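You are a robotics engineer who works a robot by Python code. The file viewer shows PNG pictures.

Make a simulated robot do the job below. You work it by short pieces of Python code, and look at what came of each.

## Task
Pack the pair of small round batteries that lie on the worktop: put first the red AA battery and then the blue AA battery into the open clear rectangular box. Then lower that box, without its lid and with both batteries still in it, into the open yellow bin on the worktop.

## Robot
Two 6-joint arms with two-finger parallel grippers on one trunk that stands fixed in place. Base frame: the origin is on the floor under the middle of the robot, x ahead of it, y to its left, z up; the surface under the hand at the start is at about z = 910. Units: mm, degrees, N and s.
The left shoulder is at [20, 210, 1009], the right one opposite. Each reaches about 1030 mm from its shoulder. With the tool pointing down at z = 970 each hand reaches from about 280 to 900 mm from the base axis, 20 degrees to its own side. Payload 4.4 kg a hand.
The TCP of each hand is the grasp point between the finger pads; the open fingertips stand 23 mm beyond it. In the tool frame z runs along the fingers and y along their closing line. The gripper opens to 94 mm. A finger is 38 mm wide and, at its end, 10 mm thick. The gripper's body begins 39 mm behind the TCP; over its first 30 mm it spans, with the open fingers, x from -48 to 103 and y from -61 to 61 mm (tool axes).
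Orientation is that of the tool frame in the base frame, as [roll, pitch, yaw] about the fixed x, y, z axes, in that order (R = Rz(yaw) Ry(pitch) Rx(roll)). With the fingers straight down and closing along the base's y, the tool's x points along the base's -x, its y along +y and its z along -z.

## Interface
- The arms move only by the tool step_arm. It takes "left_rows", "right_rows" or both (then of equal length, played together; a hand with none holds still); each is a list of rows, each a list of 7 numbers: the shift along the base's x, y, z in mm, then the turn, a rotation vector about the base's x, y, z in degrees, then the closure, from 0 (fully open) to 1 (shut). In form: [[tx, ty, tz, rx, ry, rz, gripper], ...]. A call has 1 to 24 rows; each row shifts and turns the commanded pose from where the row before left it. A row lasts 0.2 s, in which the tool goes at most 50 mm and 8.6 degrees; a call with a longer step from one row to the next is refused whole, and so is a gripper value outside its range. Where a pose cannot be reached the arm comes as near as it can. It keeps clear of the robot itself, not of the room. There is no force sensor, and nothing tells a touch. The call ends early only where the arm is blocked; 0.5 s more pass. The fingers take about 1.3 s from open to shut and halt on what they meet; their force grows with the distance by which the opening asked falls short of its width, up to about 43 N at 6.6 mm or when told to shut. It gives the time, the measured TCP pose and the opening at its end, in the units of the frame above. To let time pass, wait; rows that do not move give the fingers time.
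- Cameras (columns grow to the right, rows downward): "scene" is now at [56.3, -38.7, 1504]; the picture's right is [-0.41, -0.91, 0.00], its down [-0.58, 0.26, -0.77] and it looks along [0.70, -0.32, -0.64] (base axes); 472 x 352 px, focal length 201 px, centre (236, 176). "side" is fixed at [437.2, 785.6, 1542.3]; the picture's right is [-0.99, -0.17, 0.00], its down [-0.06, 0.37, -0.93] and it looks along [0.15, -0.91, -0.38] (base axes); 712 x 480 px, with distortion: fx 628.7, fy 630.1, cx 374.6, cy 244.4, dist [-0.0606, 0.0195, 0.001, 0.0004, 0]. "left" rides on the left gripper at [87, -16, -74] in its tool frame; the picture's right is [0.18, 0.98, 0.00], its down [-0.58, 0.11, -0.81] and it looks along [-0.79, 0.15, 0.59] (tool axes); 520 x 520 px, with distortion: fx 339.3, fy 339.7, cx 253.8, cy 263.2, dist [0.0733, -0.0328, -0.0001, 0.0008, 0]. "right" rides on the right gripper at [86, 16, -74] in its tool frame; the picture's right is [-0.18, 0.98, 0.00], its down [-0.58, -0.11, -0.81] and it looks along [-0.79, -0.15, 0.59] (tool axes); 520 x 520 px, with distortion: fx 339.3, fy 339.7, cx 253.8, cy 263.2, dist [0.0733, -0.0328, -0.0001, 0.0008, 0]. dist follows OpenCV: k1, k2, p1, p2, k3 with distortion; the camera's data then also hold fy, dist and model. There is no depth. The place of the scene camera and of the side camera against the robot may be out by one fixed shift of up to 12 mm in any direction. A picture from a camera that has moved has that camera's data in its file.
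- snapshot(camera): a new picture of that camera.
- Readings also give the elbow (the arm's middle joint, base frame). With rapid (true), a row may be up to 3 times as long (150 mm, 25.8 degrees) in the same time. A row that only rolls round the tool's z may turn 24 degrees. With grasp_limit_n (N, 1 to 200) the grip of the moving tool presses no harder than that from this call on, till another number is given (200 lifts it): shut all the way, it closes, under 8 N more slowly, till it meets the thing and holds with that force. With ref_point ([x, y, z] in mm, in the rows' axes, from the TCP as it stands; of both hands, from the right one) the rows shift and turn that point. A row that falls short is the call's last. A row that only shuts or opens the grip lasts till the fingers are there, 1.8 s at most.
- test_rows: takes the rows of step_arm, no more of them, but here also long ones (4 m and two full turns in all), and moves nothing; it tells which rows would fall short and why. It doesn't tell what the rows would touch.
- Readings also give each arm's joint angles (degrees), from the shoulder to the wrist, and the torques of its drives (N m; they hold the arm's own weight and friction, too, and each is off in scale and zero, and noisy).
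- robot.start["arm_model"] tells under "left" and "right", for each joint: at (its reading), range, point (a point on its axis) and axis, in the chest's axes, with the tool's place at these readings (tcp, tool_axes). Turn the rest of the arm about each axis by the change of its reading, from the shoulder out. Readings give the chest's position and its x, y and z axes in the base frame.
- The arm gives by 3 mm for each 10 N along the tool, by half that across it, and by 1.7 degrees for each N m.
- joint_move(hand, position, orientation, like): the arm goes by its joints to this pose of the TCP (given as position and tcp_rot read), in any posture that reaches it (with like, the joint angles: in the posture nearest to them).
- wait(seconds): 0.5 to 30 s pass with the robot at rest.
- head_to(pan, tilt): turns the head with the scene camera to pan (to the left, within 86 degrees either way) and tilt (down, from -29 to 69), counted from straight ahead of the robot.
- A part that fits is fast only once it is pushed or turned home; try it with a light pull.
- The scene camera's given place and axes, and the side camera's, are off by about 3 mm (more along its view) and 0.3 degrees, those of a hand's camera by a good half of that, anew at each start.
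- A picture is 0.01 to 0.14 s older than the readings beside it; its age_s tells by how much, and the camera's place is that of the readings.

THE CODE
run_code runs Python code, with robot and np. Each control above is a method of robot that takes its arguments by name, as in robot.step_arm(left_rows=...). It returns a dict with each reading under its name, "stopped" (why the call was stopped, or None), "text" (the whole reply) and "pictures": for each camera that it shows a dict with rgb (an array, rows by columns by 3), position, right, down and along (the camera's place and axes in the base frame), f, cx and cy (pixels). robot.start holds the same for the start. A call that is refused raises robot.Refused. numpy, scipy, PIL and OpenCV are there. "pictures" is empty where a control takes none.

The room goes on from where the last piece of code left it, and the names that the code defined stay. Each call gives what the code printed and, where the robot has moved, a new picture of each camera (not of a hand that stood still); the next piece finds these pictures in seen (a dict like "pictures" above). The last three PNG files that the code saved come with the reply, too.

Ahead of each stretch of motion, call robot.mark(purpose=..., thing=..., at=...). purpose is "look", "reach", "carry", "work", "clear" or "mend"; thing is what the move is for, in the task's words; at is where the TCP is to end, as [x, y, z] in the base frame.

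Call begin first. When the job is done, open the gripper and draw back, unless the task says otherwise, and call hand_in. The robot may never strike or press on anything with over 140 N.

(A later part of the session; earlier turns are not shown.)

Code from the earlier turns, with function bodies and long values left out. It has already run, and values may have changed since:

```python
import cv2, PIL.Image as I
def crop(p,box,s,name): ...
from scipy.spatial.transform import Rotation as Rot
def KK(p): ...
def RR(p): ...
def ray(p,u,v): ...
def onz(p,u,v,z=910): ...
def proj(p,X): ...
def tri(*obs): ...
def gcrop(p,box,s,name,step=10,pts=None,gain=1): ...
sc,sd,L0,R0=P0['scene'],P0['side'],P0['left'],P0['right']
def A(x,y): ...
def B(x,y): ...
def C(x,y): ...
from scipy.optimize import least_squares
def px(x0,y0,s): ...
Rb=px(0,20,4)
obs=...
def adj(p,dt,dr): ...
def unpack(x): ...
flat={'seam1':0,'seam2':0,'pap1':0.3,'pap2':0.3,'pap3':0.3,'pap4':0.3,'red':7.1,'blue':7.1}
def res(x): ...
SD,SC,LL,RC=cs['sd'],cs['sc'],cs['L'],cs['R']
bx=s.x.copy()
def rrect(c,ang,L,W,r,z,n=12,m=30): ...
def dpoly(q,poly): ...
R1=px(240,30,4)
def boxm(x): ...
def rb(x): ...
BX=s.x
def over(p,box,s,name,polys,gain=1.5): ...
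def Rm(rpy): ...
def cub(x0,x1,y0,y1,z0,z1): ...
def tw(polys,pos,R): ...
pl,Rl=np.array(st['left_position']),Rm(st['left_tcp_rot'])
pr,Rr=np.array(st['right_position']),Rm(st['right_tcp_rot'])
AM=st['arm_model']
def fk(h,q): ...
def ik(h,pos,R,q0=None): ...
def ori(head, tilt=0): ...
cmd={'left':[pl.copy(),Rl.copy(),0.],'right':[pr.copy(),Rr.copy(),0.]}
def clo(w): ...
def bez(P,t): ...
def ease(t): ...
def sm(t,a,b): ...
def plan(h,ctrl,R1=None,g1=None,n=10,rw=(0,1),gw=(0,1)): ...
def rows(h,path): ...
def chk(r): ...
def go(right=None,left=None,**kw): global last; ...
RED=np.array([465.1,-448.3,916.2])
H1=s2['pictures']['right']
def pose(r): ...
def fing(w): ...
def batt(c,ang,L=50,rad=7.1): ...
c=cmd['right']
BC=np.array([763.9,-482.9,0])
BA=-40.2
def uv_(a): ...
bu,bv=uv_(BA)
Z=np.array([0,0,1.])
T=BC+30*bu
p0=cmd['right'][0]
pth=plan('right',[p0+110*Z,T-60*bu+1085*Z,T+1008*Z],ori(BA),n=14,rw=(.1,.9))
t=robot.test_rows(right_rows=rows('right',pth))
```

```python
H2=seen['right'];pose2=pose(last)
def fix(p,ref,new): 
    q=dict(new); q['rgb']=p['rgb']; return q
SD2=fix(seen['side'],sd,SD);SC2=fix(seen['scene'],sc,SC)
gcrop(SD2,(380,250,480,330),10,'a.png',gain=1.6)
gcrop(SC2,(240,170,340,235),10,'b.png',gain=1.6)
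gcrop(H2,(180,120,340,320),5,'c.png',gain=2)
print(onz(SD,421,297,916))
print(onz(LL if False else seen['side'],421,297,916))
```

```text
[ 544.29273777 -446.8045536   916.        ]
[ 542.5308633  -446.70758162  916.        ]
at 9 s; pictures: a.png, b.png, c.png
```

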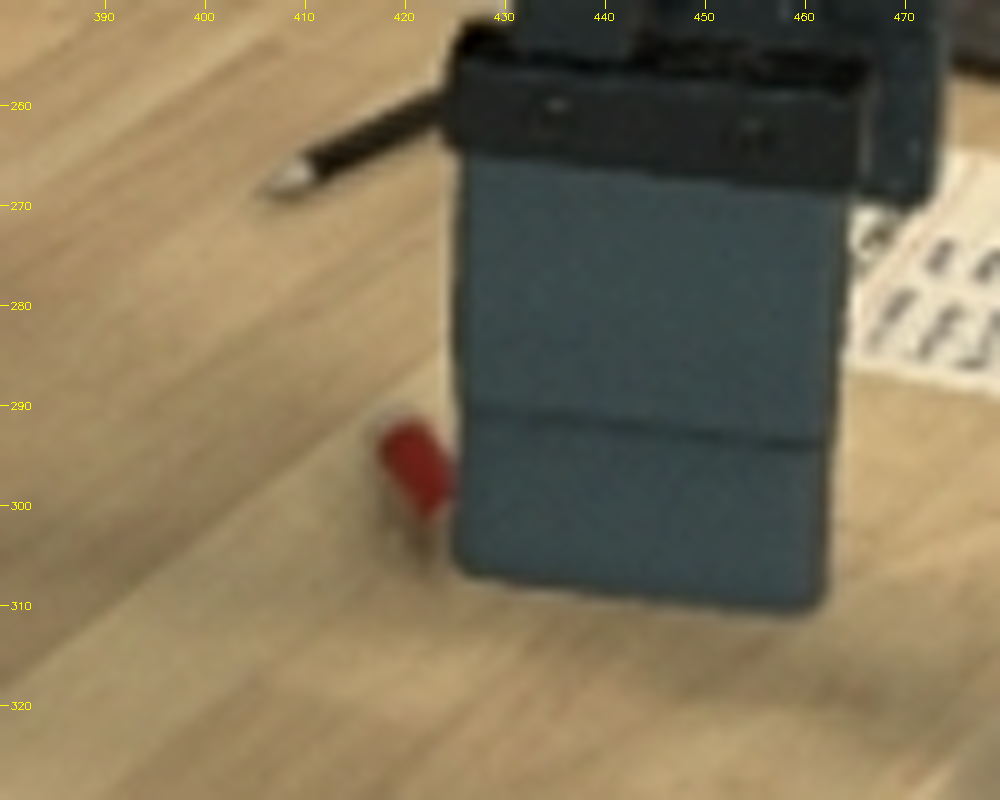

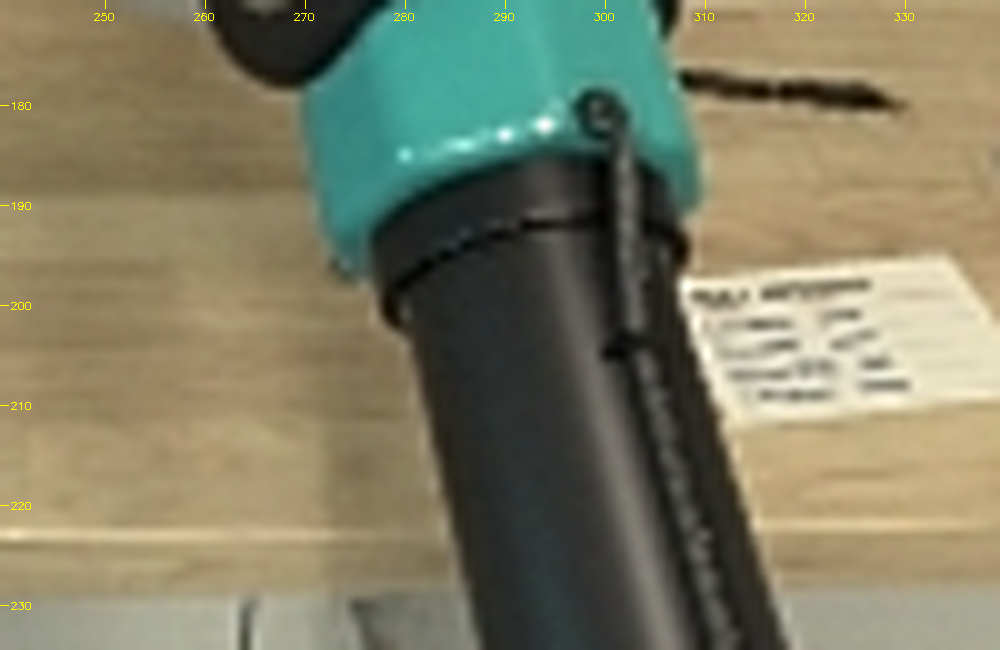

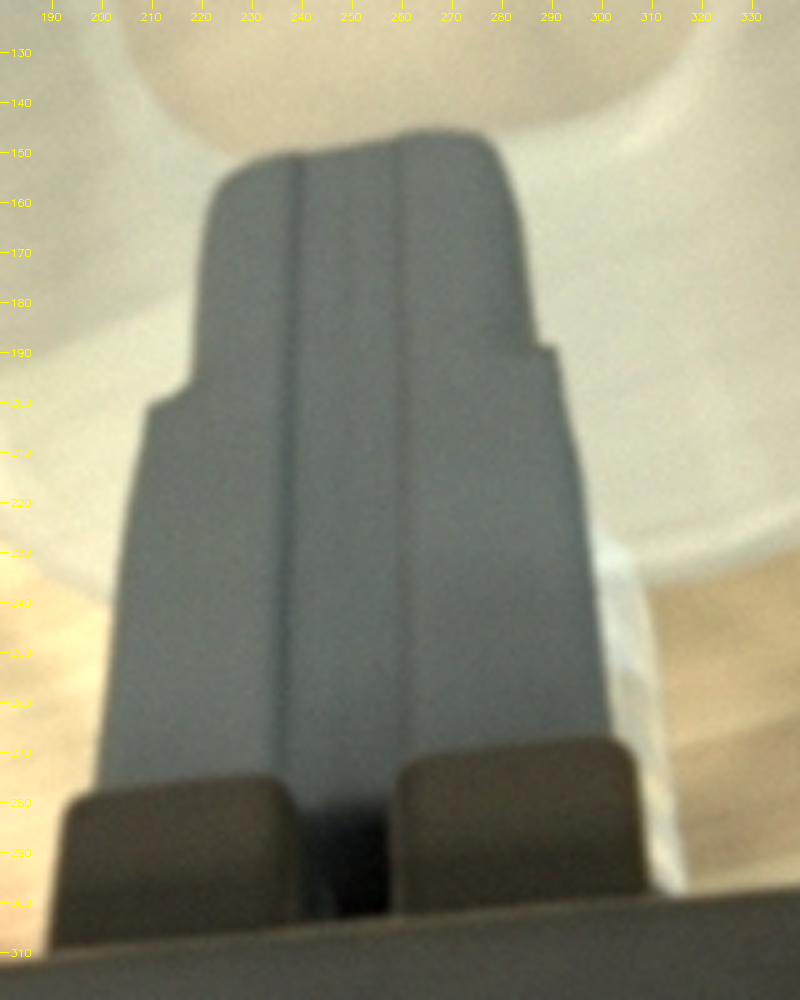

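```python
import os
print(os.getcwd(),sorted(os.listdir('.')))
# tool-frame camera
def toolcam(p,ps):
    pos,R=ps; q=dict(p); q['position']=R.T@(p['position']-pos)
    for k in('right','down','along'): q[k]=R.T@p[k]
    return q
TC=toolcam(H2,pose2); print(TC['position'],TC['along'])
def onx(p,u,v,x,ax=0):
    o,r=ray(p,u,v); return o+r*(x-o[ax])/r[ax]
print('tip',onx(TC,249.5,149.3,19),'step',onx(TC,250,194,19),'carrier',onx(TC,248,272,20))
print('tip z23',onx(TC,249.5,149.3,23,2))
for x in (23,24,25,26,27,28,29,30): print(x,onx(TC,247,142,x).round(1), (np.linalg.norm(onx(TC,224,147,x)-onx(TC,270.5,138,x))).round(1))
```

```text
/workdir/runs/start0 ['.link', '.mark', '.new', '.shown', 'a.png', 'b.png', 'c.png', 'now.json', 'pics', 'printed.txt']
[ 85.76904841  16.43795712 -75.04980946] [-0.79355618 -0.14981674  0.58978591]
tip [19.          2.34392552 20.74960316] step [19.          2.67569585 -0.34661664] carrier [ 20.           2.60362755 -28.5988507 ]
tip z23 [17.43154722  2.01284662 23.        ]
23 [23.   2.4 18.9] 14.9
24 [24.   2.6 17.4] 14.6
25 [25.   2.8 15.9] 14.4
26 [26.   3.  14.4] 14.2
27 [27.   3.3 12.9] 13.9
28 [28.   3.5 11.4] 13.7
29 [29.   3.7  9.9] 13.4
30 [30.   3.9  8.4] 13.2
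at 9 s; pictures: none, as the robot has not moved
```

```python
print(sorted(os.listdir('pics')))
Sx=px(380,250,10)
for q in [(398,420),(410,445),(432,495)]: print(onz(SD,*Sx(*q),916.2).round(1))
gcrop(seen['side'],(405,280,440,315),24,'a.png',5,gain=1.8)
```

```text
['000_left.json', '000_left.png', '000_right.json', '000_right.png', '000_scene.json', '000_scene.png', '000_side.json', '000_side.png', '001_left.json', '001_left.png', '001_right.json', '001_right.png', '001_scene.json', '001_scene.png', '001_side.json', '001_side.png', '003_left.json', '003_left.png', '003_right.json', '003_right.png', '003_scene.json', '003_scene.png', '003_side.json', '003_side.png', '005_left.json', '005_left.png', '005_right.json', '005_right.png', '005_scene.json', '005_scene.png', '005_side.json', '005_side.png', '006_right.json', '006_right.png', '008_left.json', '008_left.png', '008_right.json', '008_right.png', '008_scene.json', '008_scene.png', '008_side.json', '008_side.png', '010_left.json', '010_left.png', '010_right.json', '010_right.png', '010_scene.json', '010_scene.png', '010_side.json', '010_side.png', '013_left.json', '013_left.png', '013_right.json', '013_right.png', '013_scene.json', '013_scene.png', '013_side.json', '013_side.png']
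[ 550.5 -472.7  916.2]
[ 546.7 -460.8  916.2]
[ 539.7 -437.5  916.2]
at 9 s; pictures: a.png
```

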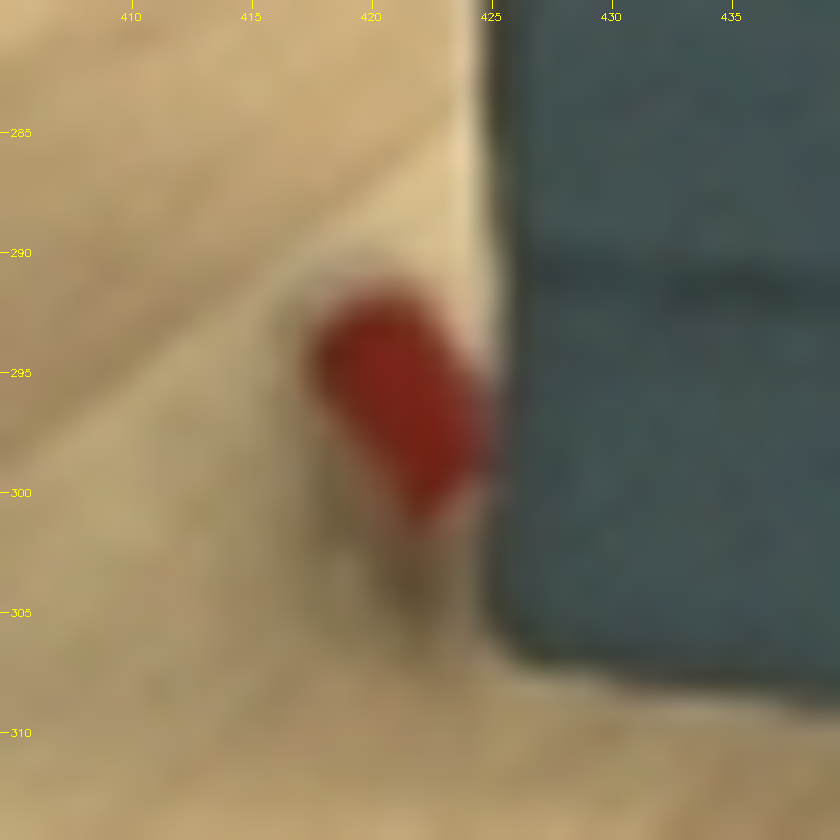

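```python
def ld(n): return {'rgb':np.array(I.open(f'pics/{n}.png').convert('RGB'))}
gcrop(ld('008_right'),(160,100,370,290),5,'a.png',gain=2)
gcrop(ld('010_right'),(160,100,370,290),5,'b.png',gain=2)
over(H2,(0,0,520,300),2,'c.png',boxm(BX),1.6)
```

```text
at 9 s; pictures: a.png, b.png, c.png
```

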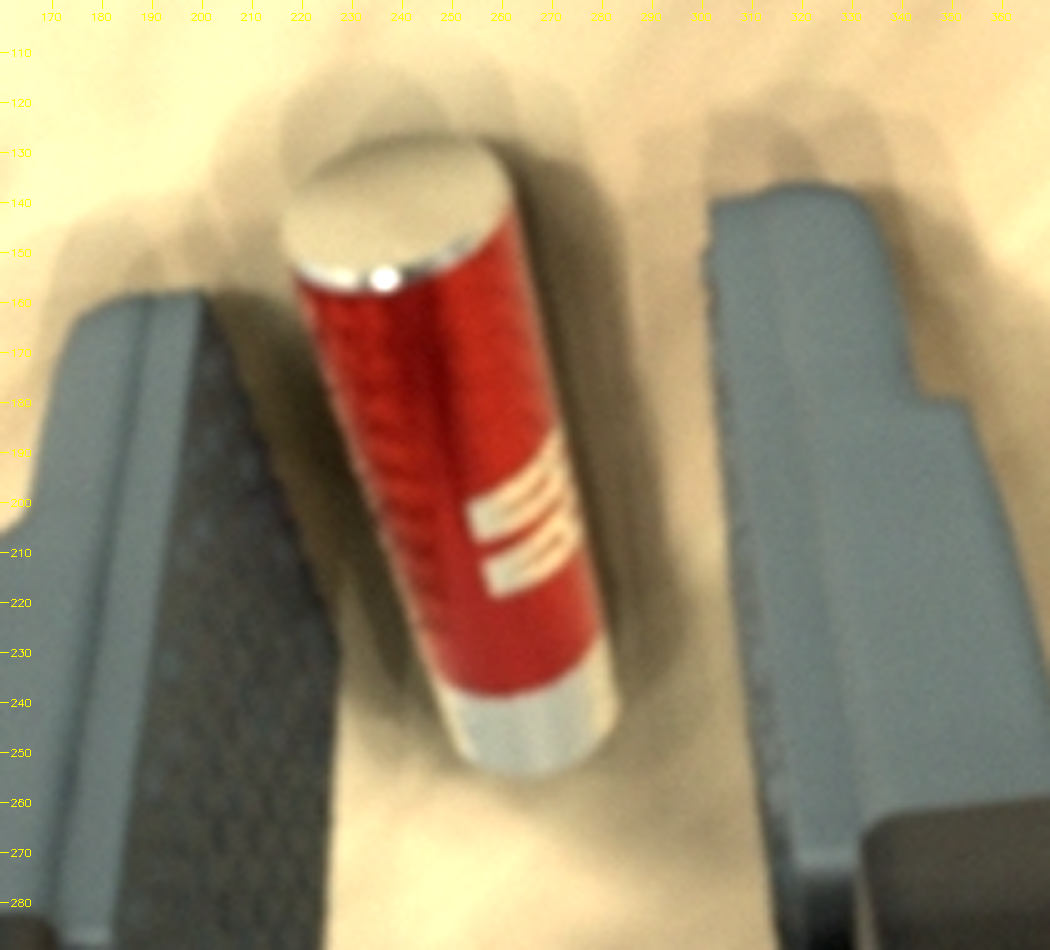

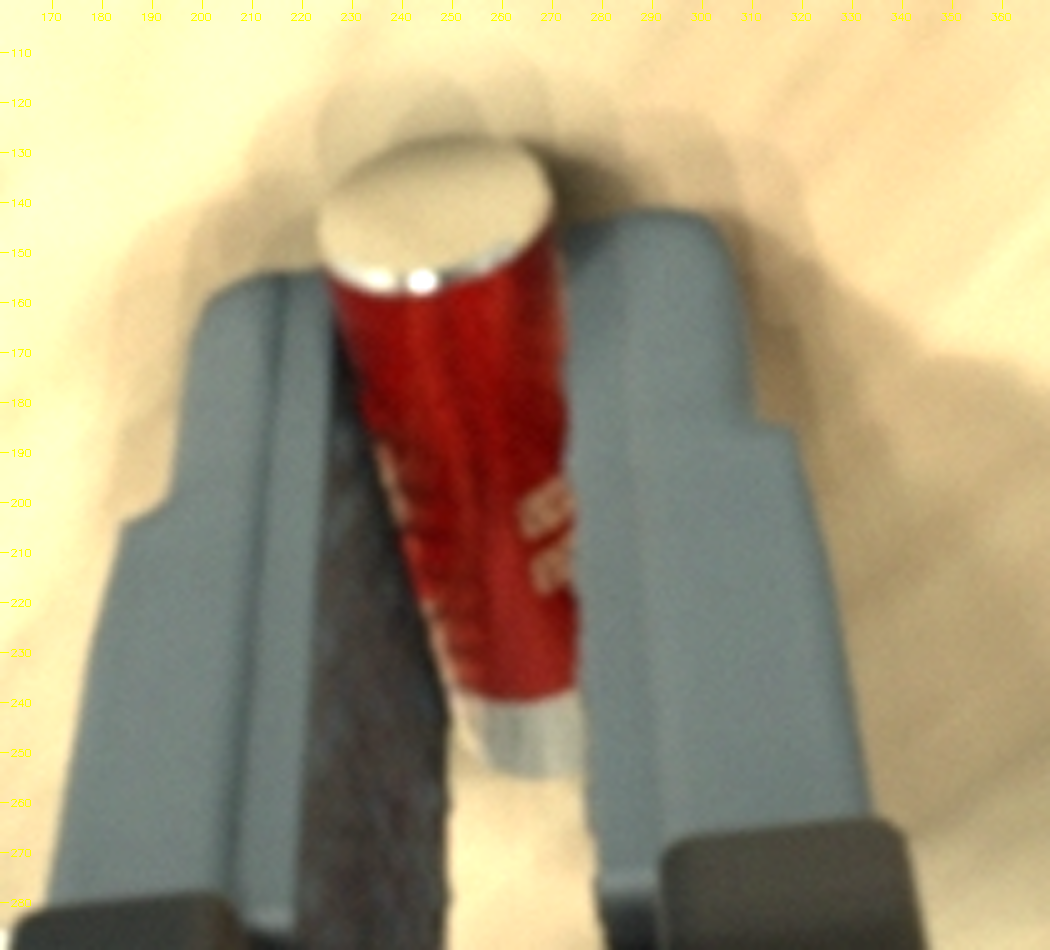

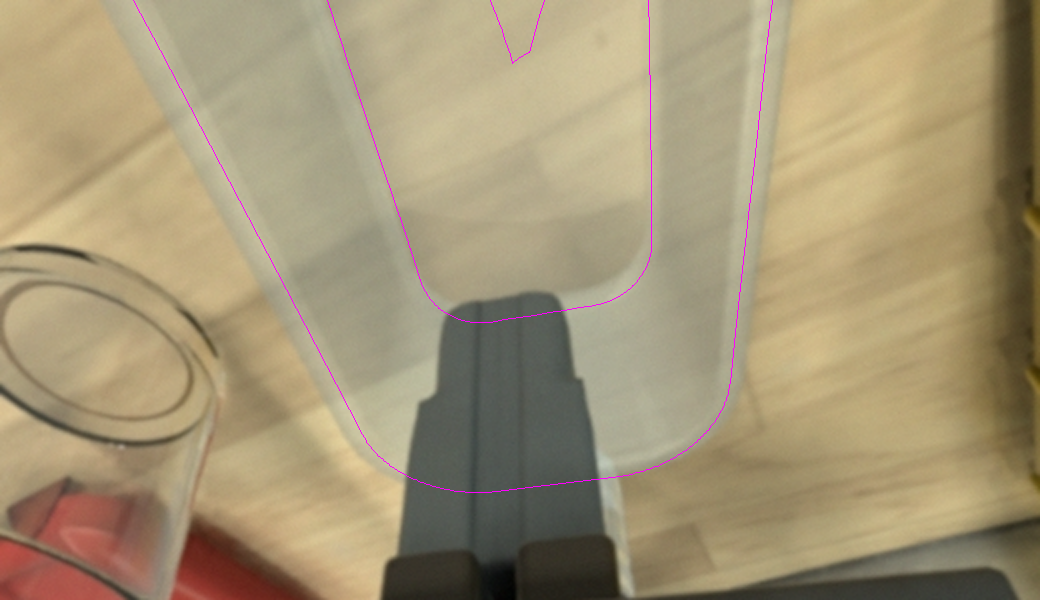

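```python
Rg=px(160,100,5)
corn=[(-94.1/2,Rb(455,608)),(94.1/2,R1(666,368)),(-42.5/2,px(130,20,4)(222,563)),(42.5/2,px(130,20,4)(756,470)),(-31.9/2,Rg(207,292)),(31.9/2,Rg(712,203)),(0,(249.5,149.3))]
def f(x): 
    return np.concatenate([proj(TC,[x[0],x[1]+y+np.sign(y)*0,x[2]])[0]-uv for y,uv in corn])
s=least_squares(f,[19,2,21]);print('pad corner',s.x.round(1),s.fun.round(1))
# battery from ellipse of near end + far end in 010
ell=[Rg(*p) for p in [(318,228),(340,185),(400,148),(470,134),(530,150),(553,195),(530,245),(470,282),(400,295),(340,280)]]
far=[Rg(*p) for p in [(470,750),(520,775),(565,773)]]
def f2(x):
    b=batt(np.array([x[0],x[1],x[2]]),0,49.2,7.15)
    return [dpoly(np.array(q),proj(TC,b[1])) for q in ell]+[dpoly(np.array(q),proj(TC,b[0])) for q in far]
s=least_squares(f2,[1,2.5,15]);print('battery',s.x.round(1),s.fun.round(1))
# two-view
import json
def ldp(n):
    d=json.load(open(f'pics/{n}.json')); return d
print(ldp('008_right'))
```

```text
pad corner [20.7  2.8 18.3] [-0.7 -0.9  1.3  0.7  1.  -0.8 -0.9  0.9  0.7 -0.9 -1.7  0.8  0.3 -0. ]
battery [-0.1  2.5 16.8] [0.6 0.8 0.8 1.3 1.4 0.9 1.4 1.4 1.6 1.8 0.9 1.2 1.6]
{'position': [454.4, -362.5, 1009.1], 'right': [0.9918, 0.128, -0.0022], 'down': [0.0775, -0.5872, 0.8058], 'along': [0.1019, -0.7993, -0.5923], 'f': 339.3, 'cx': 253.8, 'cy': 263.2, 'fy': 339.7, 'dist': [0.0733, -0.0328, -0.0001, 0.0008, 0], 'model': 'radial', 'age_s': 0.032}
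at 9 s; pictures: none, as the robot has not moved
```

```python
def ldp(n):
    d=json.load(open(f'pics/{n}.json')); d={k:(np.array(v) if isinstance(v,list) else v) for k,v in d.items()}; d['rgb']=ld(n)['rgb']; return d
H8=ldp('008_right');H10=ldp('010_right')
def rect(p,c,ang,z,hx,hy,res=.5):
    u,v=uv_(ang); a=np.arange(-hx,hx,res);b=np.arange(-hy,hy,res);Aa,Bb=np.meshgrid(a,b)
    X=np.array([c[0],c[1],z])+Aa[...,None]*u-Bb[...,None]*v
    m=proj(p,X.reshape(-1,3)).reshape(*Aa.shape,2).astype(np.float32)
    return cv2.remap(p['rgb'],m[...,0],m[...,1],cv2.INTER_CUBIC)
a=rect(H1,RED,-71.8,909,110,130,.4);b=rect(H8,RED,-71.8,909,110,130,.4)
I.fromarray(np.clip(np.hstack([a,b])*1.5,0,255).astype(np.uint8)).save('a.png')
gcrop(R0,(80,155,150,215),12,'b.png',5,gain=2);gcrop(R0,(385,100,455,160),12,'c.png',5,gain=2)
Hh=px(130,20,4)
print('near end two-view',tri((H1,*Hh(463,135)),(H8,*Rg(400,213))))
print('label',tri((H1,*Hh(500,338)),(H8,*Rg(468,503))))
print('far band',tri((H1,*Hh(530,497)),(H8,*Rg(520,693))))
```

```text
near end two-view (array([ 457.8, -429.5,  910.7]), [0.3, 0.3])
label (array([ 464.2, -445.6,  919.9]), [0.5, 0.5])
far band (array([ 470.7, -464.9,  920.4]), [0.6, 0.6])
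at 9 s; pictures: a.png, b.png, c.png
```

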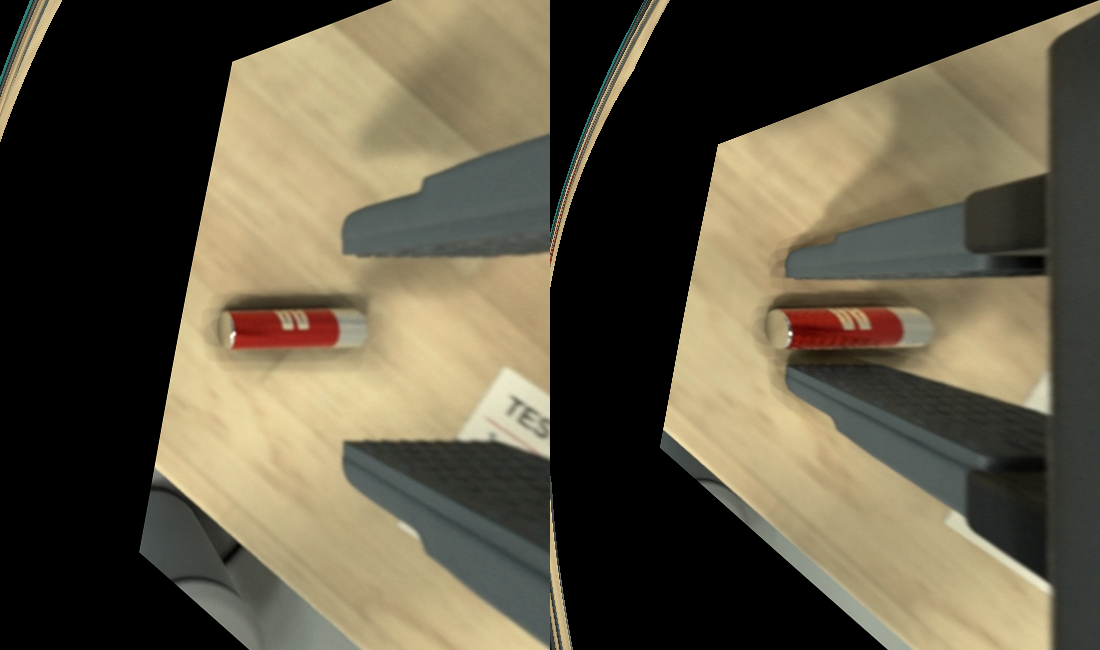

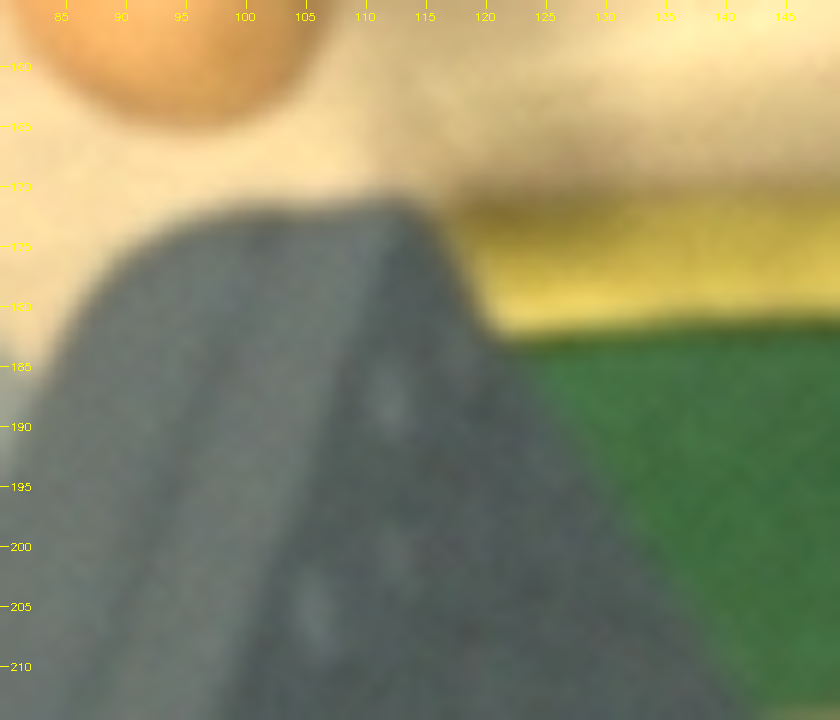

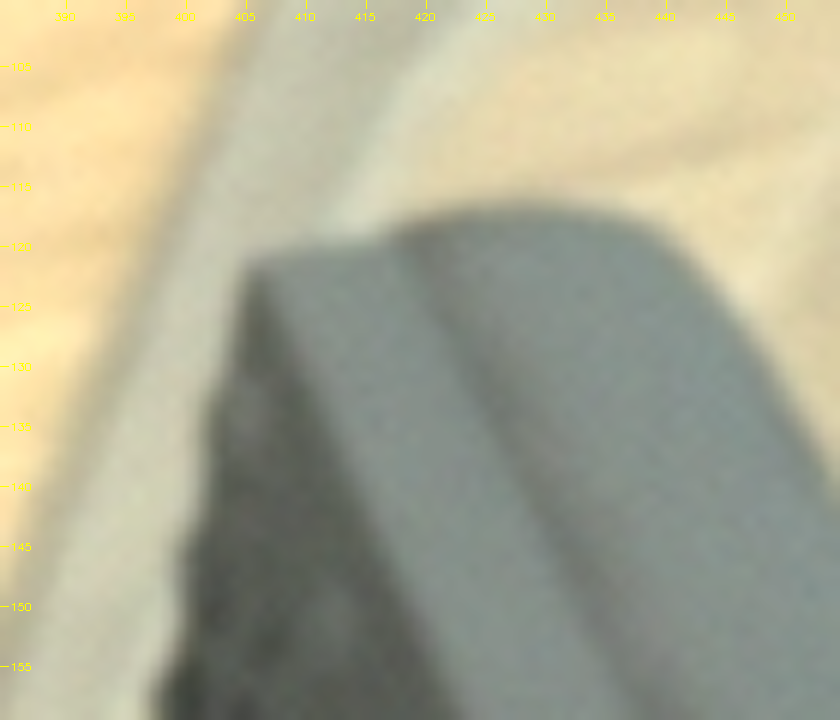

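```python
def hp(im):
    g=cv2.cvtColor(im,cv2.COLOR_RGB2GRAY).astype(np.float32); g=np.log(g+5); return cv2.GaussianBlur(g,(0,0),2)-cv2.GaussianBlur(g,(0,0),12)
mask=np.zeros((650,550),np.uint8)
cv2.fillPoly(mask,[np.array([(215,300),(235,160),(320,130),(330,150),(260,230),(225,270)]),np.array([(190,400),(215,385),(235,420),(300,500),(420,585),(400,640),(360,640),(165,455)])],1)
for z in np.arange(898,916,1.5):
    a=hp(rect(H1,RED,-71.8,z,110,130,.4));b=hp(rect(H8,RED,-71.8,z,110,130,.4))
    best=max(((np.corrcoef(a[mask>0],np.roll(b,(dy,dx),(0,1))[mask>0])[0,1],dx,dy) for dx in range(-8,9) for dy in range(-5,6)))
    print(z,round(np.corrcoef(a[mask>0],b[mask>0])[0,1],3),np.round(best,3))
# finger lower edge direction: far corner of pad
print('pad far corner',onx(TC,*Rg(340,660),-31.9/2+2.6,1).round(1),'near',onx(TC,*Rg(207,292),-31.9/2+2.6,1).round(1))
print('pad far corner',onx(TC,*Hh(341,845),-42.5/2+2.6,1).round(1),'near',onx(TC,*Hh(222,563),-42.5/2+2.6,1).round(1))
# right hand seen from side camera at present pose
over(SD2,(290,195,350,265),12,'a.png',tw(fing(0),*pose2),2)
```

```text
898.0 0.045 [ 0.09  8.   -5.  ]
899.5 0.074 [ 0.128  8.    -5.   ]
901.0 0.103 [ 0.161  8.    -5.   ]
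902.5 0.134 [ 0.195  8.    -5.   ]
904.0 0.171 [0.242 8.    4.   ]
905.5 0.213 [0.297 8.    5.   ]
907.0 0.259 [0.354 8.    5.   ]
908.5 0.304 [0.411 8.    5.   ]
910.0 0.341 [0.463 8.    5.   ]
911.5 0.376 [0.506 8.    5.   ]
913.0 0.41 [ 0.55  8.   -4.  ]
914.5 0.44 [ 0.59  8.   -2.  ]
pad far corner [-14.3 -13.3  16.7] near [ 20.7 -13.3  17.9]
pad far corner [-13.9 -18.7  17.6] near [ 20.9 -18.7  17.6]
at 9 s; pictures: a.png
```

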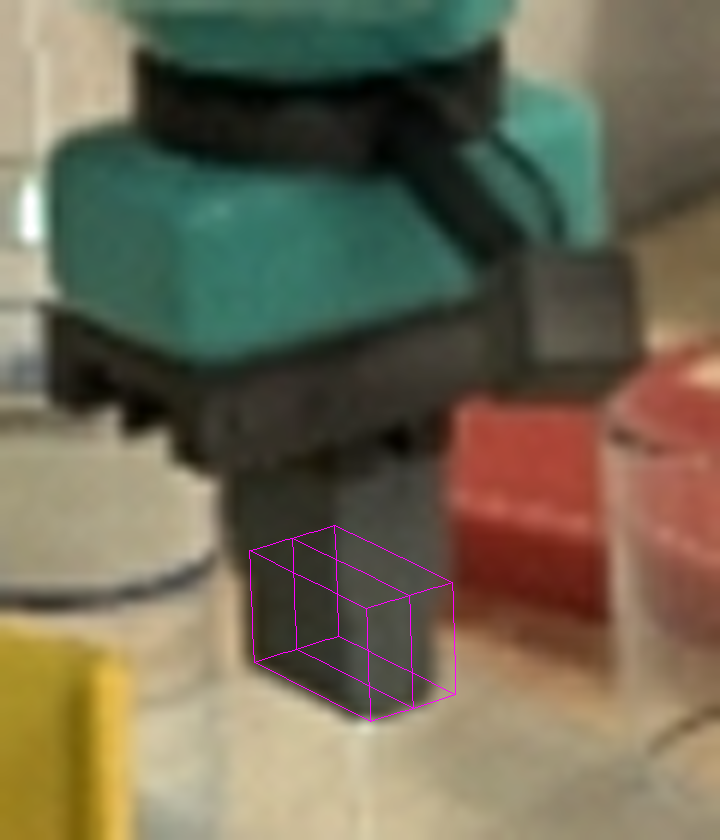

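```python
def hpm(im,m,s1=1.2,s2=7):
    g=np.log(cv2.cvtColor(im,cv2.COLOR_RGB2GRAY).astype(np.float32)+5); m=m.astype(np.float32)
    f=lambda s: cv2.GaussianBlur(g*m,(0,0),s)/(cv2.GaussianBlur(m,(0,0),s)+1e-6)
    return (f(s1)-f(s2))*m
mask=np.zeros((650,550),np.uint8)
cv2.fillPoly(mask,[np.array([(205,270),(225,150),(380,95),(390,130),(330,130),(300,190),(230,240),(220,275)]),np.array([(180,385),(212,385),(225,420),(290,490),(400,570),(400,630),(370,625),(175,445)])],1)
def score(z,dx,dy,rot=0):
    a=hpm(rect(H1,RED+[dx,dy,0],-71.8+rot,z,110,130,.4),mask);b=B_
    return np.corrcoef(a[mask>0],b[mask>0])[0,1]
from scipy.optimize import minimize
for z in (901,903,905,907,909,911,913):
    B_=hpm(rect(H8,RED,-71.8,z,110,130,.4),mask)
    s=minimize(lambda x:-score(z,*x),[0,0,0],method='Nelder-Mead',options=dict(xatol=.05,fatol=1e-3,initial_simplex=[[0,0,0],[1,0,0],[0,1,0],[0,0,.3]],maxfev=45))
    print(z,round(score(z,0,0),3),round(-s.fun,3),s.x.round(2))
a=hpm(rect(H1,RED,-71.8,907,110,130,.4),mask);b=hpm(rect(H8,RED,-71.8,907,110,130,.4),mask)
I.fromarray(np.clip(np.hstack([a,b])*3000+128,0,255).astype(np.uint8)).save('a.png')
```

```text
901 0.421 0.634 [-1.04 -0.14  1.21]
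903 0.55 0.698 [-0.96 -0.5   0.84]
905 0.655 0.741 [-0.72 -0.6   0.54]
907 0.7 0.748 [-0.73 -1.12  0.26]
909 0.676 0.719 [-0.7  -1.64  0.01]
911 0.6 0.669 [-0.73 -2.34 -0.27]
913 0.496 0.616 [-1.05 -3.73 -0.58]
at 9 s; pictures: a.png
```

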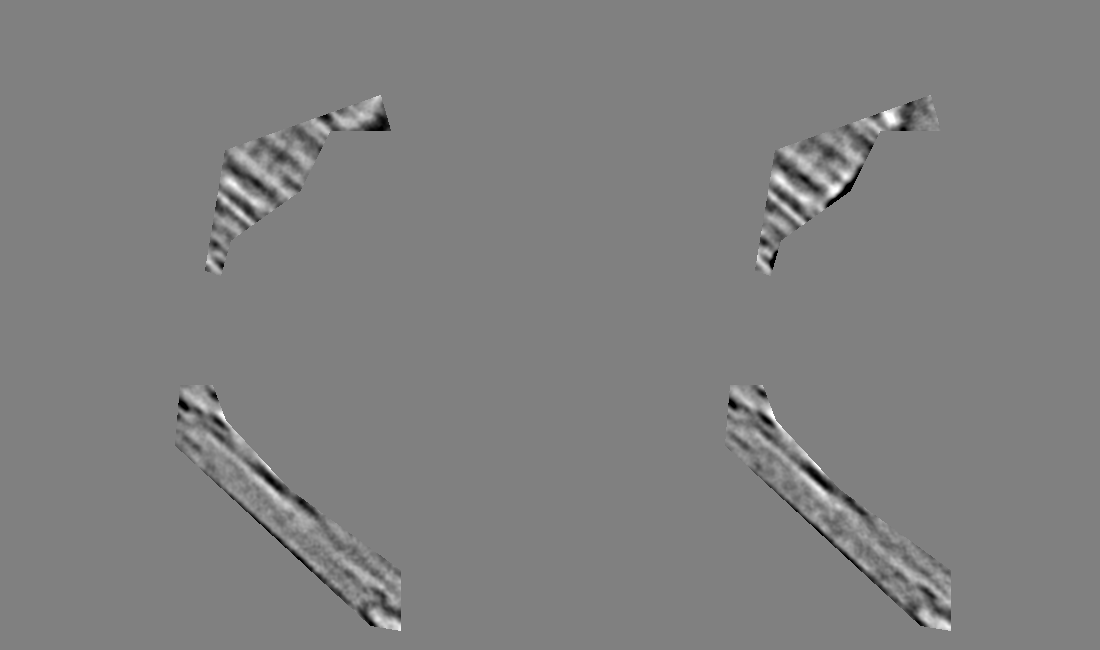

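```python
S2=seen['side'];C2=seen['scene'];L2=ldp('005_left');C1=ldp('005_scene')
def tile(items,name,s=10,h=14,gain=2):
    ims=[]
    for p,u,v in items:
        u=int(u);v=int(v);im=np.clip(np.pad(p['rgb'],((h,h),(h,h),(0,0)))[v:v+2*h+1,u:u+2*h+1].astype(float)*gain,0,255).astype(np.uint8)
        im=cv2.resize(im,None,fx=s,fy=s,interpolation=cv2.INTER_CUBIC); c=int((h+.5)*s)
        for k in range(-10,11,5):
            cv2.line(im,(c+k*s,0),(c+k*s,8),(255,255,0),1);cv2.line(im,(0,c+k*s),(8,c+k*s),(255,255,0),1)
        cv2.drawMarker(im,(c,c),(255,0,255),cv2.MARKER_CROSS,9,1);cv2.putText(im,f'{u},{v}',(12,im.shape[0]-6),0,.5,(255,255,0),1);ims.append(im)
    while len(ims)%4: ims.append(np.zeros_like(ims[0]))
    I.fromarray(np.vstack([np.hstack(ims[i:i+4]) for i in range(0,len(ims),4)])).save(name)
tile([(sd,367,76),(S2,434,110),(S2,293,180),(sc,199,56),(sc,313,47),(C2,46,82),(C1,275,160),(C2,243,111)],'a.png')
tile([(R0,47,364),(R0,131,356),(R0,360,338),(R0,472,330),(L0,68,326),(L0,171,333),(L0,386,350),(L0,467,357),(L0,118,127),(L0,399,173),(L0,131,206),(L0,356,240)],'b.png',s=8,h=18,gain=3)
```

```text
at 9 s; pictures: a.png, b.png
```

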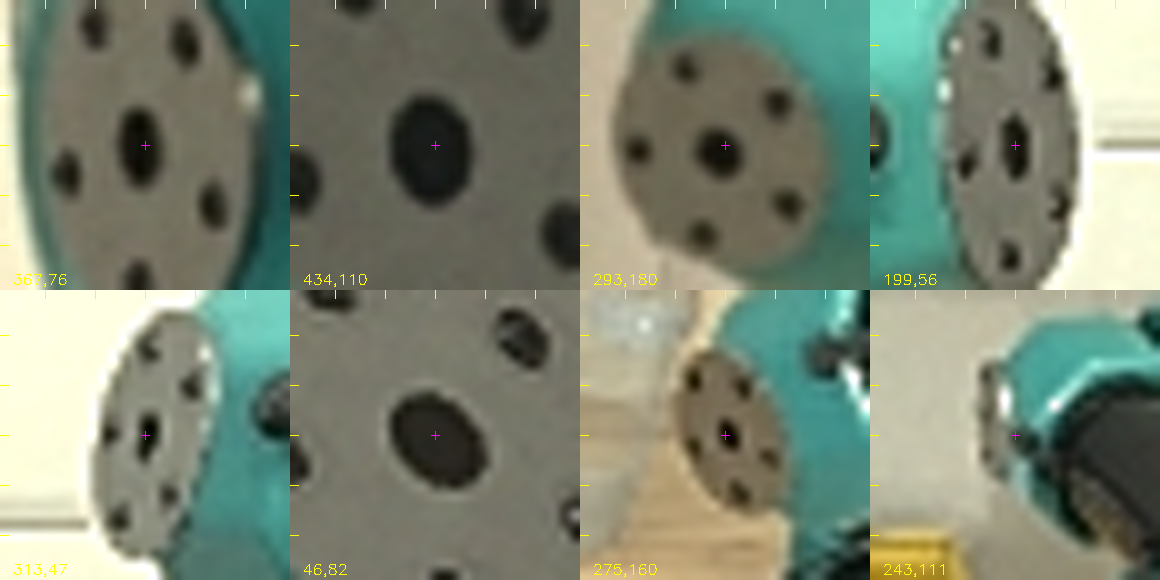

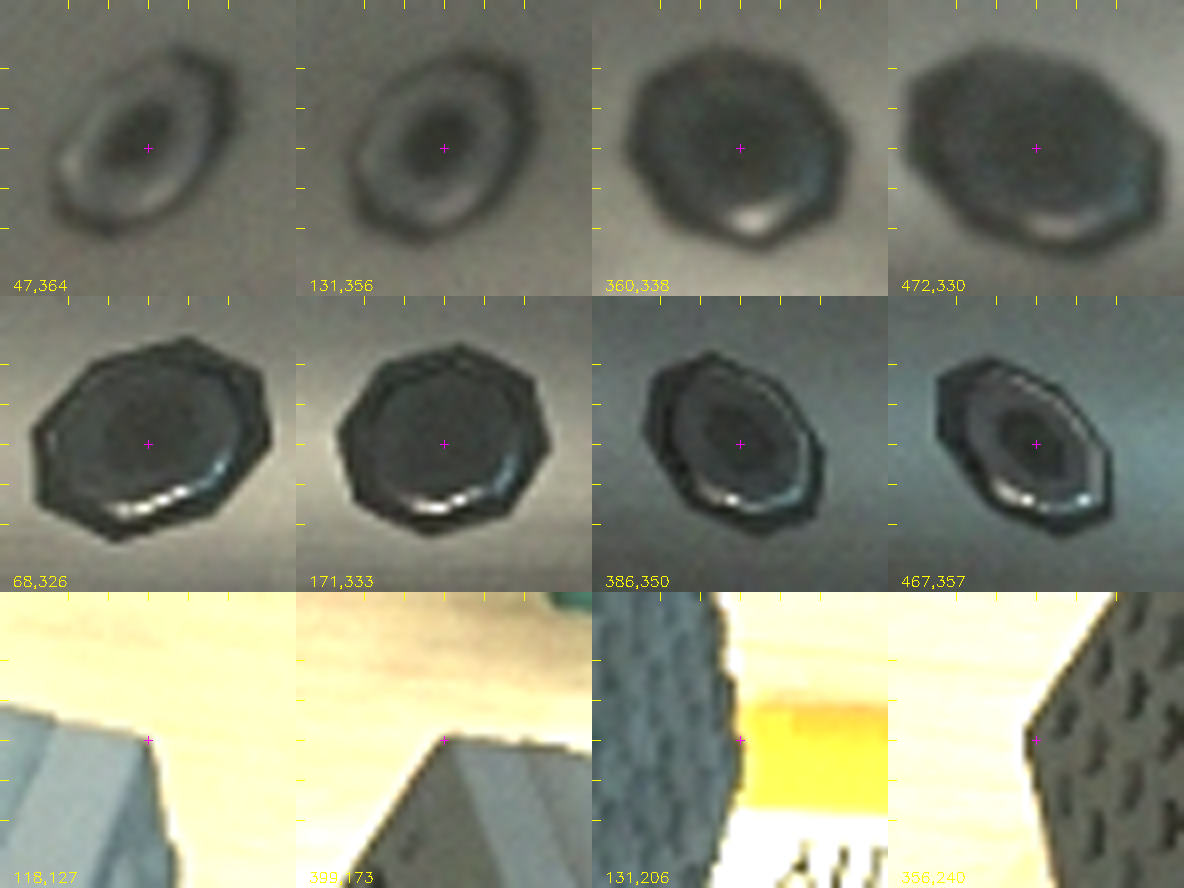

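```python
poseL2=(np.array(last['left_position']),Rm(last['left_tcp_rot']))
pose1=(np.array([464.4,-447.7,996.9]),Rm([180,-.1,108.1]));pose8=(np.array([465.6,-448.9,935.5]),Rm([-179.8,-.1,108.0]))
def wr(h,ps):
    q,e=ik(h,*ps); _,_,pts=fk(h,q)
    # joint-6 axis = tool z x forearm direction
    zt=ps[1][:,2]; w=ps[0]-177*zt
    m=AM[h];T=np.eye(3)
    for i in (0,1,3,4): T=T@Rot.from_rotvec(np.array(m['axis'][i])*np.radians(q[i]-m['at'][i])).as_matrix()
    a=T@np.array(m['axis'][5]); return w,a*(1 if h=='left' else -1)   # points outward
caps=[('sd',wr('left',(pl,Rl)),0,(366.5,76.3)),('sd',wr('left',poseL2),0,(433.6,110.5)),('sd',wr('right',pose2),1,(292.4,180.8)),
('sc',wr('left',(pl,Rl)),1,(199,56.2)),('sc',wr('right',(pr,Rr)),1,(313.3,47.2)),('sc',wr('left',poseL2),1,(46.3,82.4)),('sc',wr('right',pose1),1,(275.3,160)),('sc',wr('right',pose2),1,(241,109.7))]
TCL=toolcam(L0,(pl,Rl));TCR=toolcam(R0,(pr,Rr));print(TCL['position'],TCR['position'],TC['position'],toolcam(H1,pose1)['position'])
def handcam(tc,ps):
    q=dict(tc);q['position']=ps[0]+ps[1]@tc['position']
    for k in('right','down','along'): q[k]=ps[1]@tc[k]
    return q
obs2={k:dict(v) for k,v in obs.items()}
obs2['pap1']['H1']=Hh(511,838)
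obs2['redlab']={'H1':Hh(500,338),'H8':Rg(468,503)}
obs2['redband']={'H1':Hh(530,497),'H8':Rg(520,693)}
obs2['redend']={'H1':Hh(463,130),'H8':Rg(400,213)}
flat2=dict(flat);flat2['redend']=7.1;flat2['redband']=14.
names2=list(obs2)
padR=[(94.1,-1,1,(113.3,170.8)),(94.1,1,1,(405.2,121.3)),(42.5,-1,1,Hh(222,563)),(42.5,1,1,Hh(756,470)),(31.9,-1,1,Rg(207,292)),(31.9,1,1,Rg(712,203)),(31.9,-1,-1,Rg(340,660)),(42.5,-1,-1,Hh(341,845))]
padL=[(94,-1,1,(118,126.5)),(94,1,1,(399,172.5)),(94,-1,-1,(131.5,208)),(94,1,-1,(354.5,240))]
scrR=[(46,362.6),(130.8,355),(360,337.3),(472,329)];scrL=[(68.2,325),(171,332),(386,349.5),(466.6,356.8)]
def unpack2(x):
    sh=x[:3];c={}
    c['sd']=adj(sd,x[3:6]+sh,x[6:9]);c['sc']=adj(sc,x[9:12]+sh,x[12:15])
    c['tl']=adj(TCL,x[15:18],x[18:21]);c['tr']=adj(TCR,x[21:24],x[24:27])
    pe=x[38:62].reshape(4,6)
    for i,(n,t,ps) in enumerate([('L','tl',(pl,Rl)),('R','tr',(pr,Rr)),('H1','tr',pose1),('H8','tr',pose8)]):
        c[n]=handcam(c[t],(ps[0]+pe[i,:3],Rot.from_rotvec(np.radians(pe[i,3:])).as_matrix()@ps[1]))
    return c,x[62:].reshape(-1,3)
def res2(x,show=False):
    c,X=unpack2(x);zt=x[27];offs=x[28:30];pxw,pz,pd=x[30:33];sx,sz,s1,s2=x[33:37];pp=x[37]
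    r=list(x[:3]/6)+list(x[3:6]/2.5)+list(x[6:9]/.3)+list(x[9:12]/2.5)+list(x[12:15]/.3)+list(x[15:18]/1.5)+list(x[18:21]/.17)+list(x[21:24]/1.5)+list(x[24:27]/.17)
    r+=list((x[38:62].reshape(4,6)/[.4,.4,.4,.08,.08,.08]).ravel())
    r+=[(zt-910)/5,(pxw-17.7)/.7,(pz-22)/1,pd/.6,pp/.5]
    for cam,(w,a),k,uv in caps:
        e=proj(c[cam],w+a*offs[k])[0]-uv; r+=list(e/.6)
        if show: print('cap',cam,e.round(1))
    for t,lst,scr in(('tr',padR,scrR),('tl',padL,scrL)):
        for w,sy,sx_,uv in lst:
            e=proj(c[t],[sx_*pxw,sy*(w/2+pd),pz])[0]-uv; r+=list(e/1.)
            if show: print('pad',t,e.round(1))
        for y,uv in zip((-s2,-s1,s1,s2),scr):
            e=proj(c[t],[sx,y,sz])[0]-uv; r+=list(e/.7)
            if show: print('scr',t,e.round(1))
    for n,P in zip(names2,X):
        for cam,uv in obs2[n].items():
            e=proj(c[cam],P)[0]-uv; r+=list(e/(1.2 if cam[0]=='H' else .5))
        if show: print(n,P.round(1),{cam:(proj(c[cam],P)[0]-uv).round(1).tolist() for cam,uv in obs2[n].items()})
        if n in flat2: r.append((P[2]-zt-flat2[n])/.6)
    return np.array(r)
cam0={'sd':SD,'sc':SC,'L':LL,'R':RC,'H1':H1,'H8':H8}
X0=np.array([tri(*[(cam0[c],*uv) for c,uv in obs2[n].items()])[0] for n in names2])
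x0=np.r_[bx[:3],np.zeros(24),908,45,-95,17.7,22,0,25,-50,20,38,0,np.zeros(24),X0.ravel()]
s=least_squares(res2,x0,loss='soft_l1');xb=s.x
print(xb[:3].round(1),xb[3:27].reshape(4,6).round(2),xb[27:38].round(1),xb[38:62].reshape(4,6).round(2));_=res2(xb,True)
J=s.jac;print('sd zt',np.sqrt(np.linalg.inv(J.T@J)[27,27]))
```

```text
[ 85.36718059 -16.10339547 -74.72111571] [ 85.80357956  14.76603314 -74.8       ] [ 85.76904841  16.43795712 -75.04980946] [ 84.46255116  15.25539482 -73.75269745]
[ 6.8 -2.7  4. ] [[-0.45  0.5   2.14  0.18  0.06 -0.25]
 [ 1.39 -0.99 -1.15 -0.05  0.1   0.07]
 [ 1.86 -1.28 -1.66  0.13 -0.11 -0.05]
 [-0.94 -0.97  0.64 -0.14  0.08  0.02]] [ 9.119e+02  4.100e+01 -1.103e+02  1.830e+01  2.200e+01  9.000e-01
  2.600e+01 -4.890e+01  2.170e+01  3.960e+01  0.000e+00] [[-0.02 -0.01  0.04 -0.   -0.01  0.01]
 [-0.01  0.03 -0.01  0.    0.01  0.01]
 [ 0.06 -0.06  0.02 -0.   -0.   -0.  ]
 [-0.15  0.05 -0.02 -0.    0.   -0.  ]]
cap sd [-0.3  0.1]
cap sd [ 0.2 -0.3]
cap sd [ 0.5 -0.1]
cap sc [0.2 0.2]
cap sc [0.  0.3]
cap sc [-0.1 -0.2]
cap sc [-0.1  0. ]
cap sc [-0.2  0.1]
pad tr [ 0.2 -0. ]
pad tr [0.3 0.4]
pad tr [ 0.1 -0.6]
pad tr [-0.2  0.4]
pad tr [-0.6 -0.7]
pad tr [-0.5  0.2]
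pad tr [-0.  -1.8]
pad tr [0.6 0.6]
scr tr [ 0.3 -0. ]
scr tr [-0.2  0. ]
scr tr [-0.2 -0.3]
scr tr [0.2 0.5]
pad tl [-0.   0.3]
pad tl [-0.1  0. ]
pad tl [-0.8  1.6]
pad tl [ 0.3 -1.5]
scr tl [-0.2 -0.2]
scr tl [0.2 0. ]
scr tl [0.2 0. ]
scr tl [-0.1 -0. ]
button [686.  -22.6 928.2] {'sd': [-0.0, 0.0], 'L': [-0.0, -0.0], 'sc': [-0.1, -0.1]}
disp1 [720.3 -55.7 926.6] {'sd': [0.0, 0.0], 'L': [0.0, 0.0]}
disp2 [702.8 -49.  925.2] {'sd': [-0.0, -0.0], 'L': [-0.0, -0.0]}
disp3 [716.3 -16.2 925.4] {'sd': [0.1, 0.1], 'L': [0.0, 0.1]}
disp4 [733.9 -23.8 927.2] {'sd': [-0.2, -0.1], 'L': [-0.0, -0.2]}
blue [ 707.8 -129.3  919. ] {'sd': [0.2, 0.0], 'L': [0.0, 0.1], 'sc': [-0.0, 0.1]}
plug1 [ 829.7 -194.4  914.8] {'sd': [-0.1, -0.1], 'L': [0.1, -0.1], 'sc': [0.3, 0.1]}
plug2 [896.5 -68.6 915.5] {'sd': [0.0, 0.0], 'L': [0.0, -0.0], 'sc': [0.1, -0.1]}
ring [ 832.8 -107.6  912.4] {'sd': [0.3, 0.2], 'L': [0.1, 0.5], 'sc': [0.2, 0.4]}
seam1 [ 674.8 -221.3  911.9] {'sd': [-0.0, -0.0], 'L': [-0.0, -0.0]}
seam2 [684.2 -92.3 912.2] {'sd': [0.0, 0.7], 'L': [-0.1, 0.1]}
usb [ 598.  -120.3  920.6] {'sd': [-0.5, -0.1], 'L': [-0.0, -0.2]}
lab1 [ 834.5 -273.7  976.2] {'sd': [0.1, 0.2], 'L': [-0.1, 0.3], 'sc': [-0.4, 0.2]}
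lab2 [ 836.5 -278.   947.6] {'sd': [-0.2, -0.3], 'L': [0.1, -0.3], 'sc': [0.4, -0.1]}
lab3 [ 801.6 -375.6  972.3] {'sd': [-0.0, -0.1], 'sc': [-0.0, 0.2]}
bintopL [ 840.5 -267.3 1036.8] {'sd': [0.0, 0.1], 'L': [0.0, 0.0], 'sc': [0.0, -0.2]}
penring [ 548.4 -661.   918.2] {'sd': [-0.5, -0.1], 'R': [-0.1, -0.1], 'sc': [0.1, -0.1]}
pentip [ 585.1 -607.7  916.3] {'sd': [-0.0, 0.1], 'R': [0.0, -0.0], 'sc': [0.3, -0.5]}
knob [ 499.  -810.9  971.7] {'sd': [0.4, 0.3], 'R': [0.1, 0.1], 'sc': [0.0, -0.5]}
pad1 [ 476.6 -726.4  916.9] {'sd': [0.0, -0.0], 'R': [0.1, -0.0], 'sc': [0.3, 0.0]}
pad2 [ 419.9 -853.4  926.5] {'sd': [0.1, 0.0], 'R': [-0.1, 0.1], 'sc': [-0.4, 0.0]}
red [ 463.5 -447.8  919. ] {'sd': [0.0, -0.1], 'sc': [-0.0, 0.0]}
pap1 [ 476.1 -537.   912.1] {'sd': [-0.3, -0.2], 'sc': [-0.3, 0.2], 'H1': [-0.5, 0.1]}
pap2 [ 440.5 -658.7  912.2] {'sd': [0.1, 0.1], 'sc': [-0.0, -0.2]}
pap3 [ 368.4 -637.5  912.2] {'sd': [-0.0, -0.0], 'sc': [0.0, 0.1]}
pap4 [ 403.6 -516.9  912.1] {'sd': [0.1, -0.1], 'sc': [-0.2, -0.1]}
cap [ 866.5 -587.  1118.3] {'sd': [-0.0, -0.1], 'sc': [-0.0, 0.1]}
redlab [ 462.2 -442.3  925.4] {'H1': [0.3, 0.0], 'H8': [-0.2, -0.0]}
redband [ 468.4 -460.8  925.8] {'H1': [0.5, -0.3], 'H8': [-0.4, 0.3]}
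redend [ 456.  -425.4  919.1] {'H1': [-0.2, 0.4], 'H8': [0.1, -0.4]}
sd zt 1.4154768996721876
at 9 s; pictures: none, as the robot has not moved
```

```python
for n in ('005','006','008','010','013'):
    d=ldp(n+'_right');print(n,d['position'],d['along'])
CB,_=unpack2(xb)
# rectified view at rim height
a=rect(H2,BC,BA,968,110,80,.2)
g=np.clip((a.astype(float)-60)*2.6,0,255).astype(np.uint8)
for k in range(-70,71,10): cv2.line(g,(0,int((80-k)/.2)),(20,int((80-k)/.2)),(255,0,255),1);cv2.putText(g,str(k),(22,int((80-k)/.2)+4),0,.4,(255,0,255),1)
for k in range(-100,101,10): cv2.line(g,(int((110+k)/.2),0),(int((110+k)/.2),20),(255,0,255),1);cv2.putText(g,str(k),(int((110+k)/.2)-8,32),0,.4,(255,0,255),1)
I.fromarray(g).save('a.png')
prof=a[:,520:660].astype(float).mean(1)
import matplotlib; matplotlib.use('Agg'); import matplotlib.pyplot as plt
plt.figure(figsize=(13,5));y=80-np.arange(len(prof))*.2;plt.plot(y,prof[:,2]/prof[:,0]*150);plt.plot(y,prof.mean(1));plt.xticks(range(-60,61,5));plt.xlim(-60,60);plt.grid();plt.savefig('b.png')
```

```text
005 [ 452.7 -362.8 1070.8] [ 0.1043 -0.8001 -0.5908]
006 [ 452.7 -362.8 1070.8] [ 0.1043 -0.8001 -0.5908]
008 [ 454.4 -362.5 1009.1] [ 0.1019 -0.7993 -0.5923]
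010 [ 453.2 -363.5 1008.8] [ 0.1027 -0.7995 -0.5918]
013 [ 730.9 -436.5 1082.8] [ 0.5102 -0.6273 -0.5884]
Traceback (most recent call last):
  File "code25", line 12, in <module>
    import matplotlib; matplotlib.use('Agg'); import matplotlib.pyplot as plt
    ^^^^^^^^^^^^^^^^^
ModuleNotFoundError: No module named 'matplotlib'
at 9 s; pictures: a.png
```

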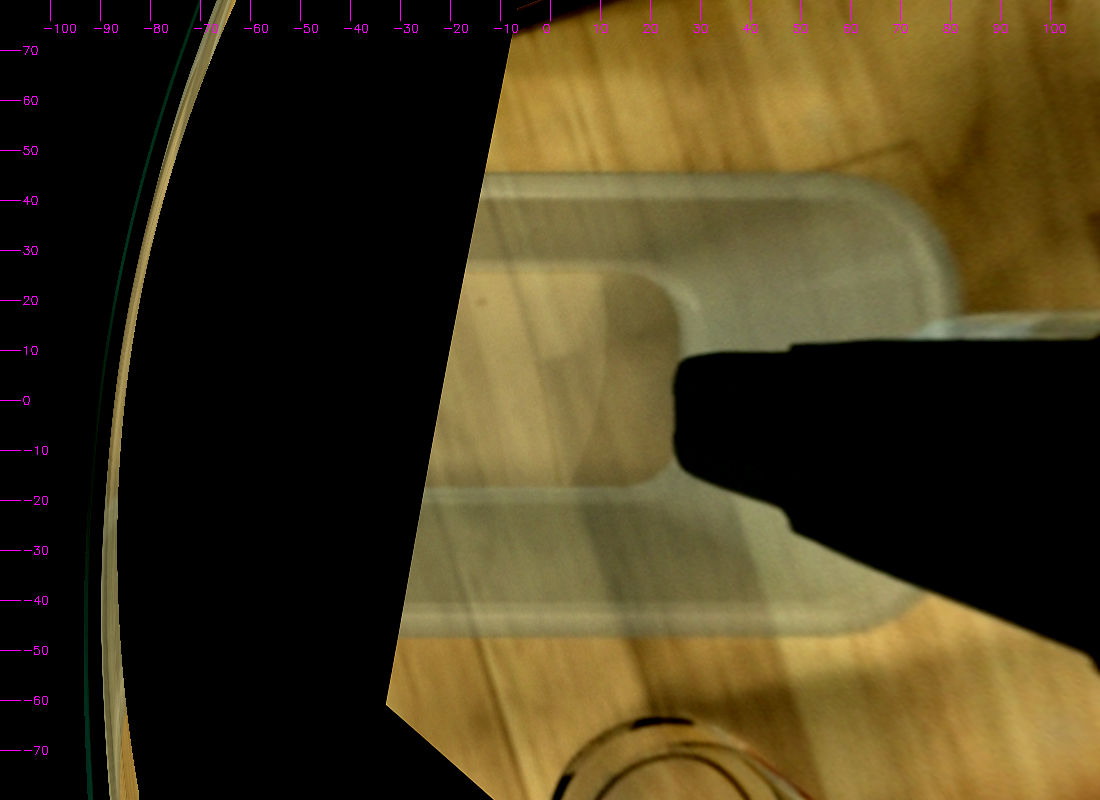

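```python
RED2=np.array([544,-447,916.])
robot.mark(purpose="mend",thing="red AA battery",at=[544,-447,931])
p0=cmd['right'][0]
pth=plan('right',[p0-50*bu+35*Z,RED2+[20,0,135],RED2+[0,0,74]],ori(-73),clo(38),n=10,rw=(.1,.95),gw=(.15,.8))
print(chk(rows('right',pth)),np.array([p[0] for p in pth]).round())
t=robot.test_rows(right_rows=rows('right',pth));print(t['text'])
if 'every row' in t['text']: r=go(right=pth)
```

```text
(10, np.float64(41.7), np.float64(6.0)) [[ 782. -499. 1012.]
 [ 767. -491. 1020.]
 [ 740. -481. 1028.]
 [ 704. -472. 1033.]
 [ 663. -463. 1035.]
 [ 622. -456. 1032.]
 [ 586. -451. 1024.]
 [ 559. -448. 1010.]
 [ 547. -447.  996.]
 [ 544. -447.  990.]]
every row is in reach
stopped None t 11.5 R [543.8, -448.6, 990.7] [180.0, 0.2, 106.7] 37.6 cmd [ 544. -447.  990.] tq [-8.03, -25.95, 0.22, -9.72, -0.82, 0.19, -0.42]
at 12 s; pictures: scene, right, side
```

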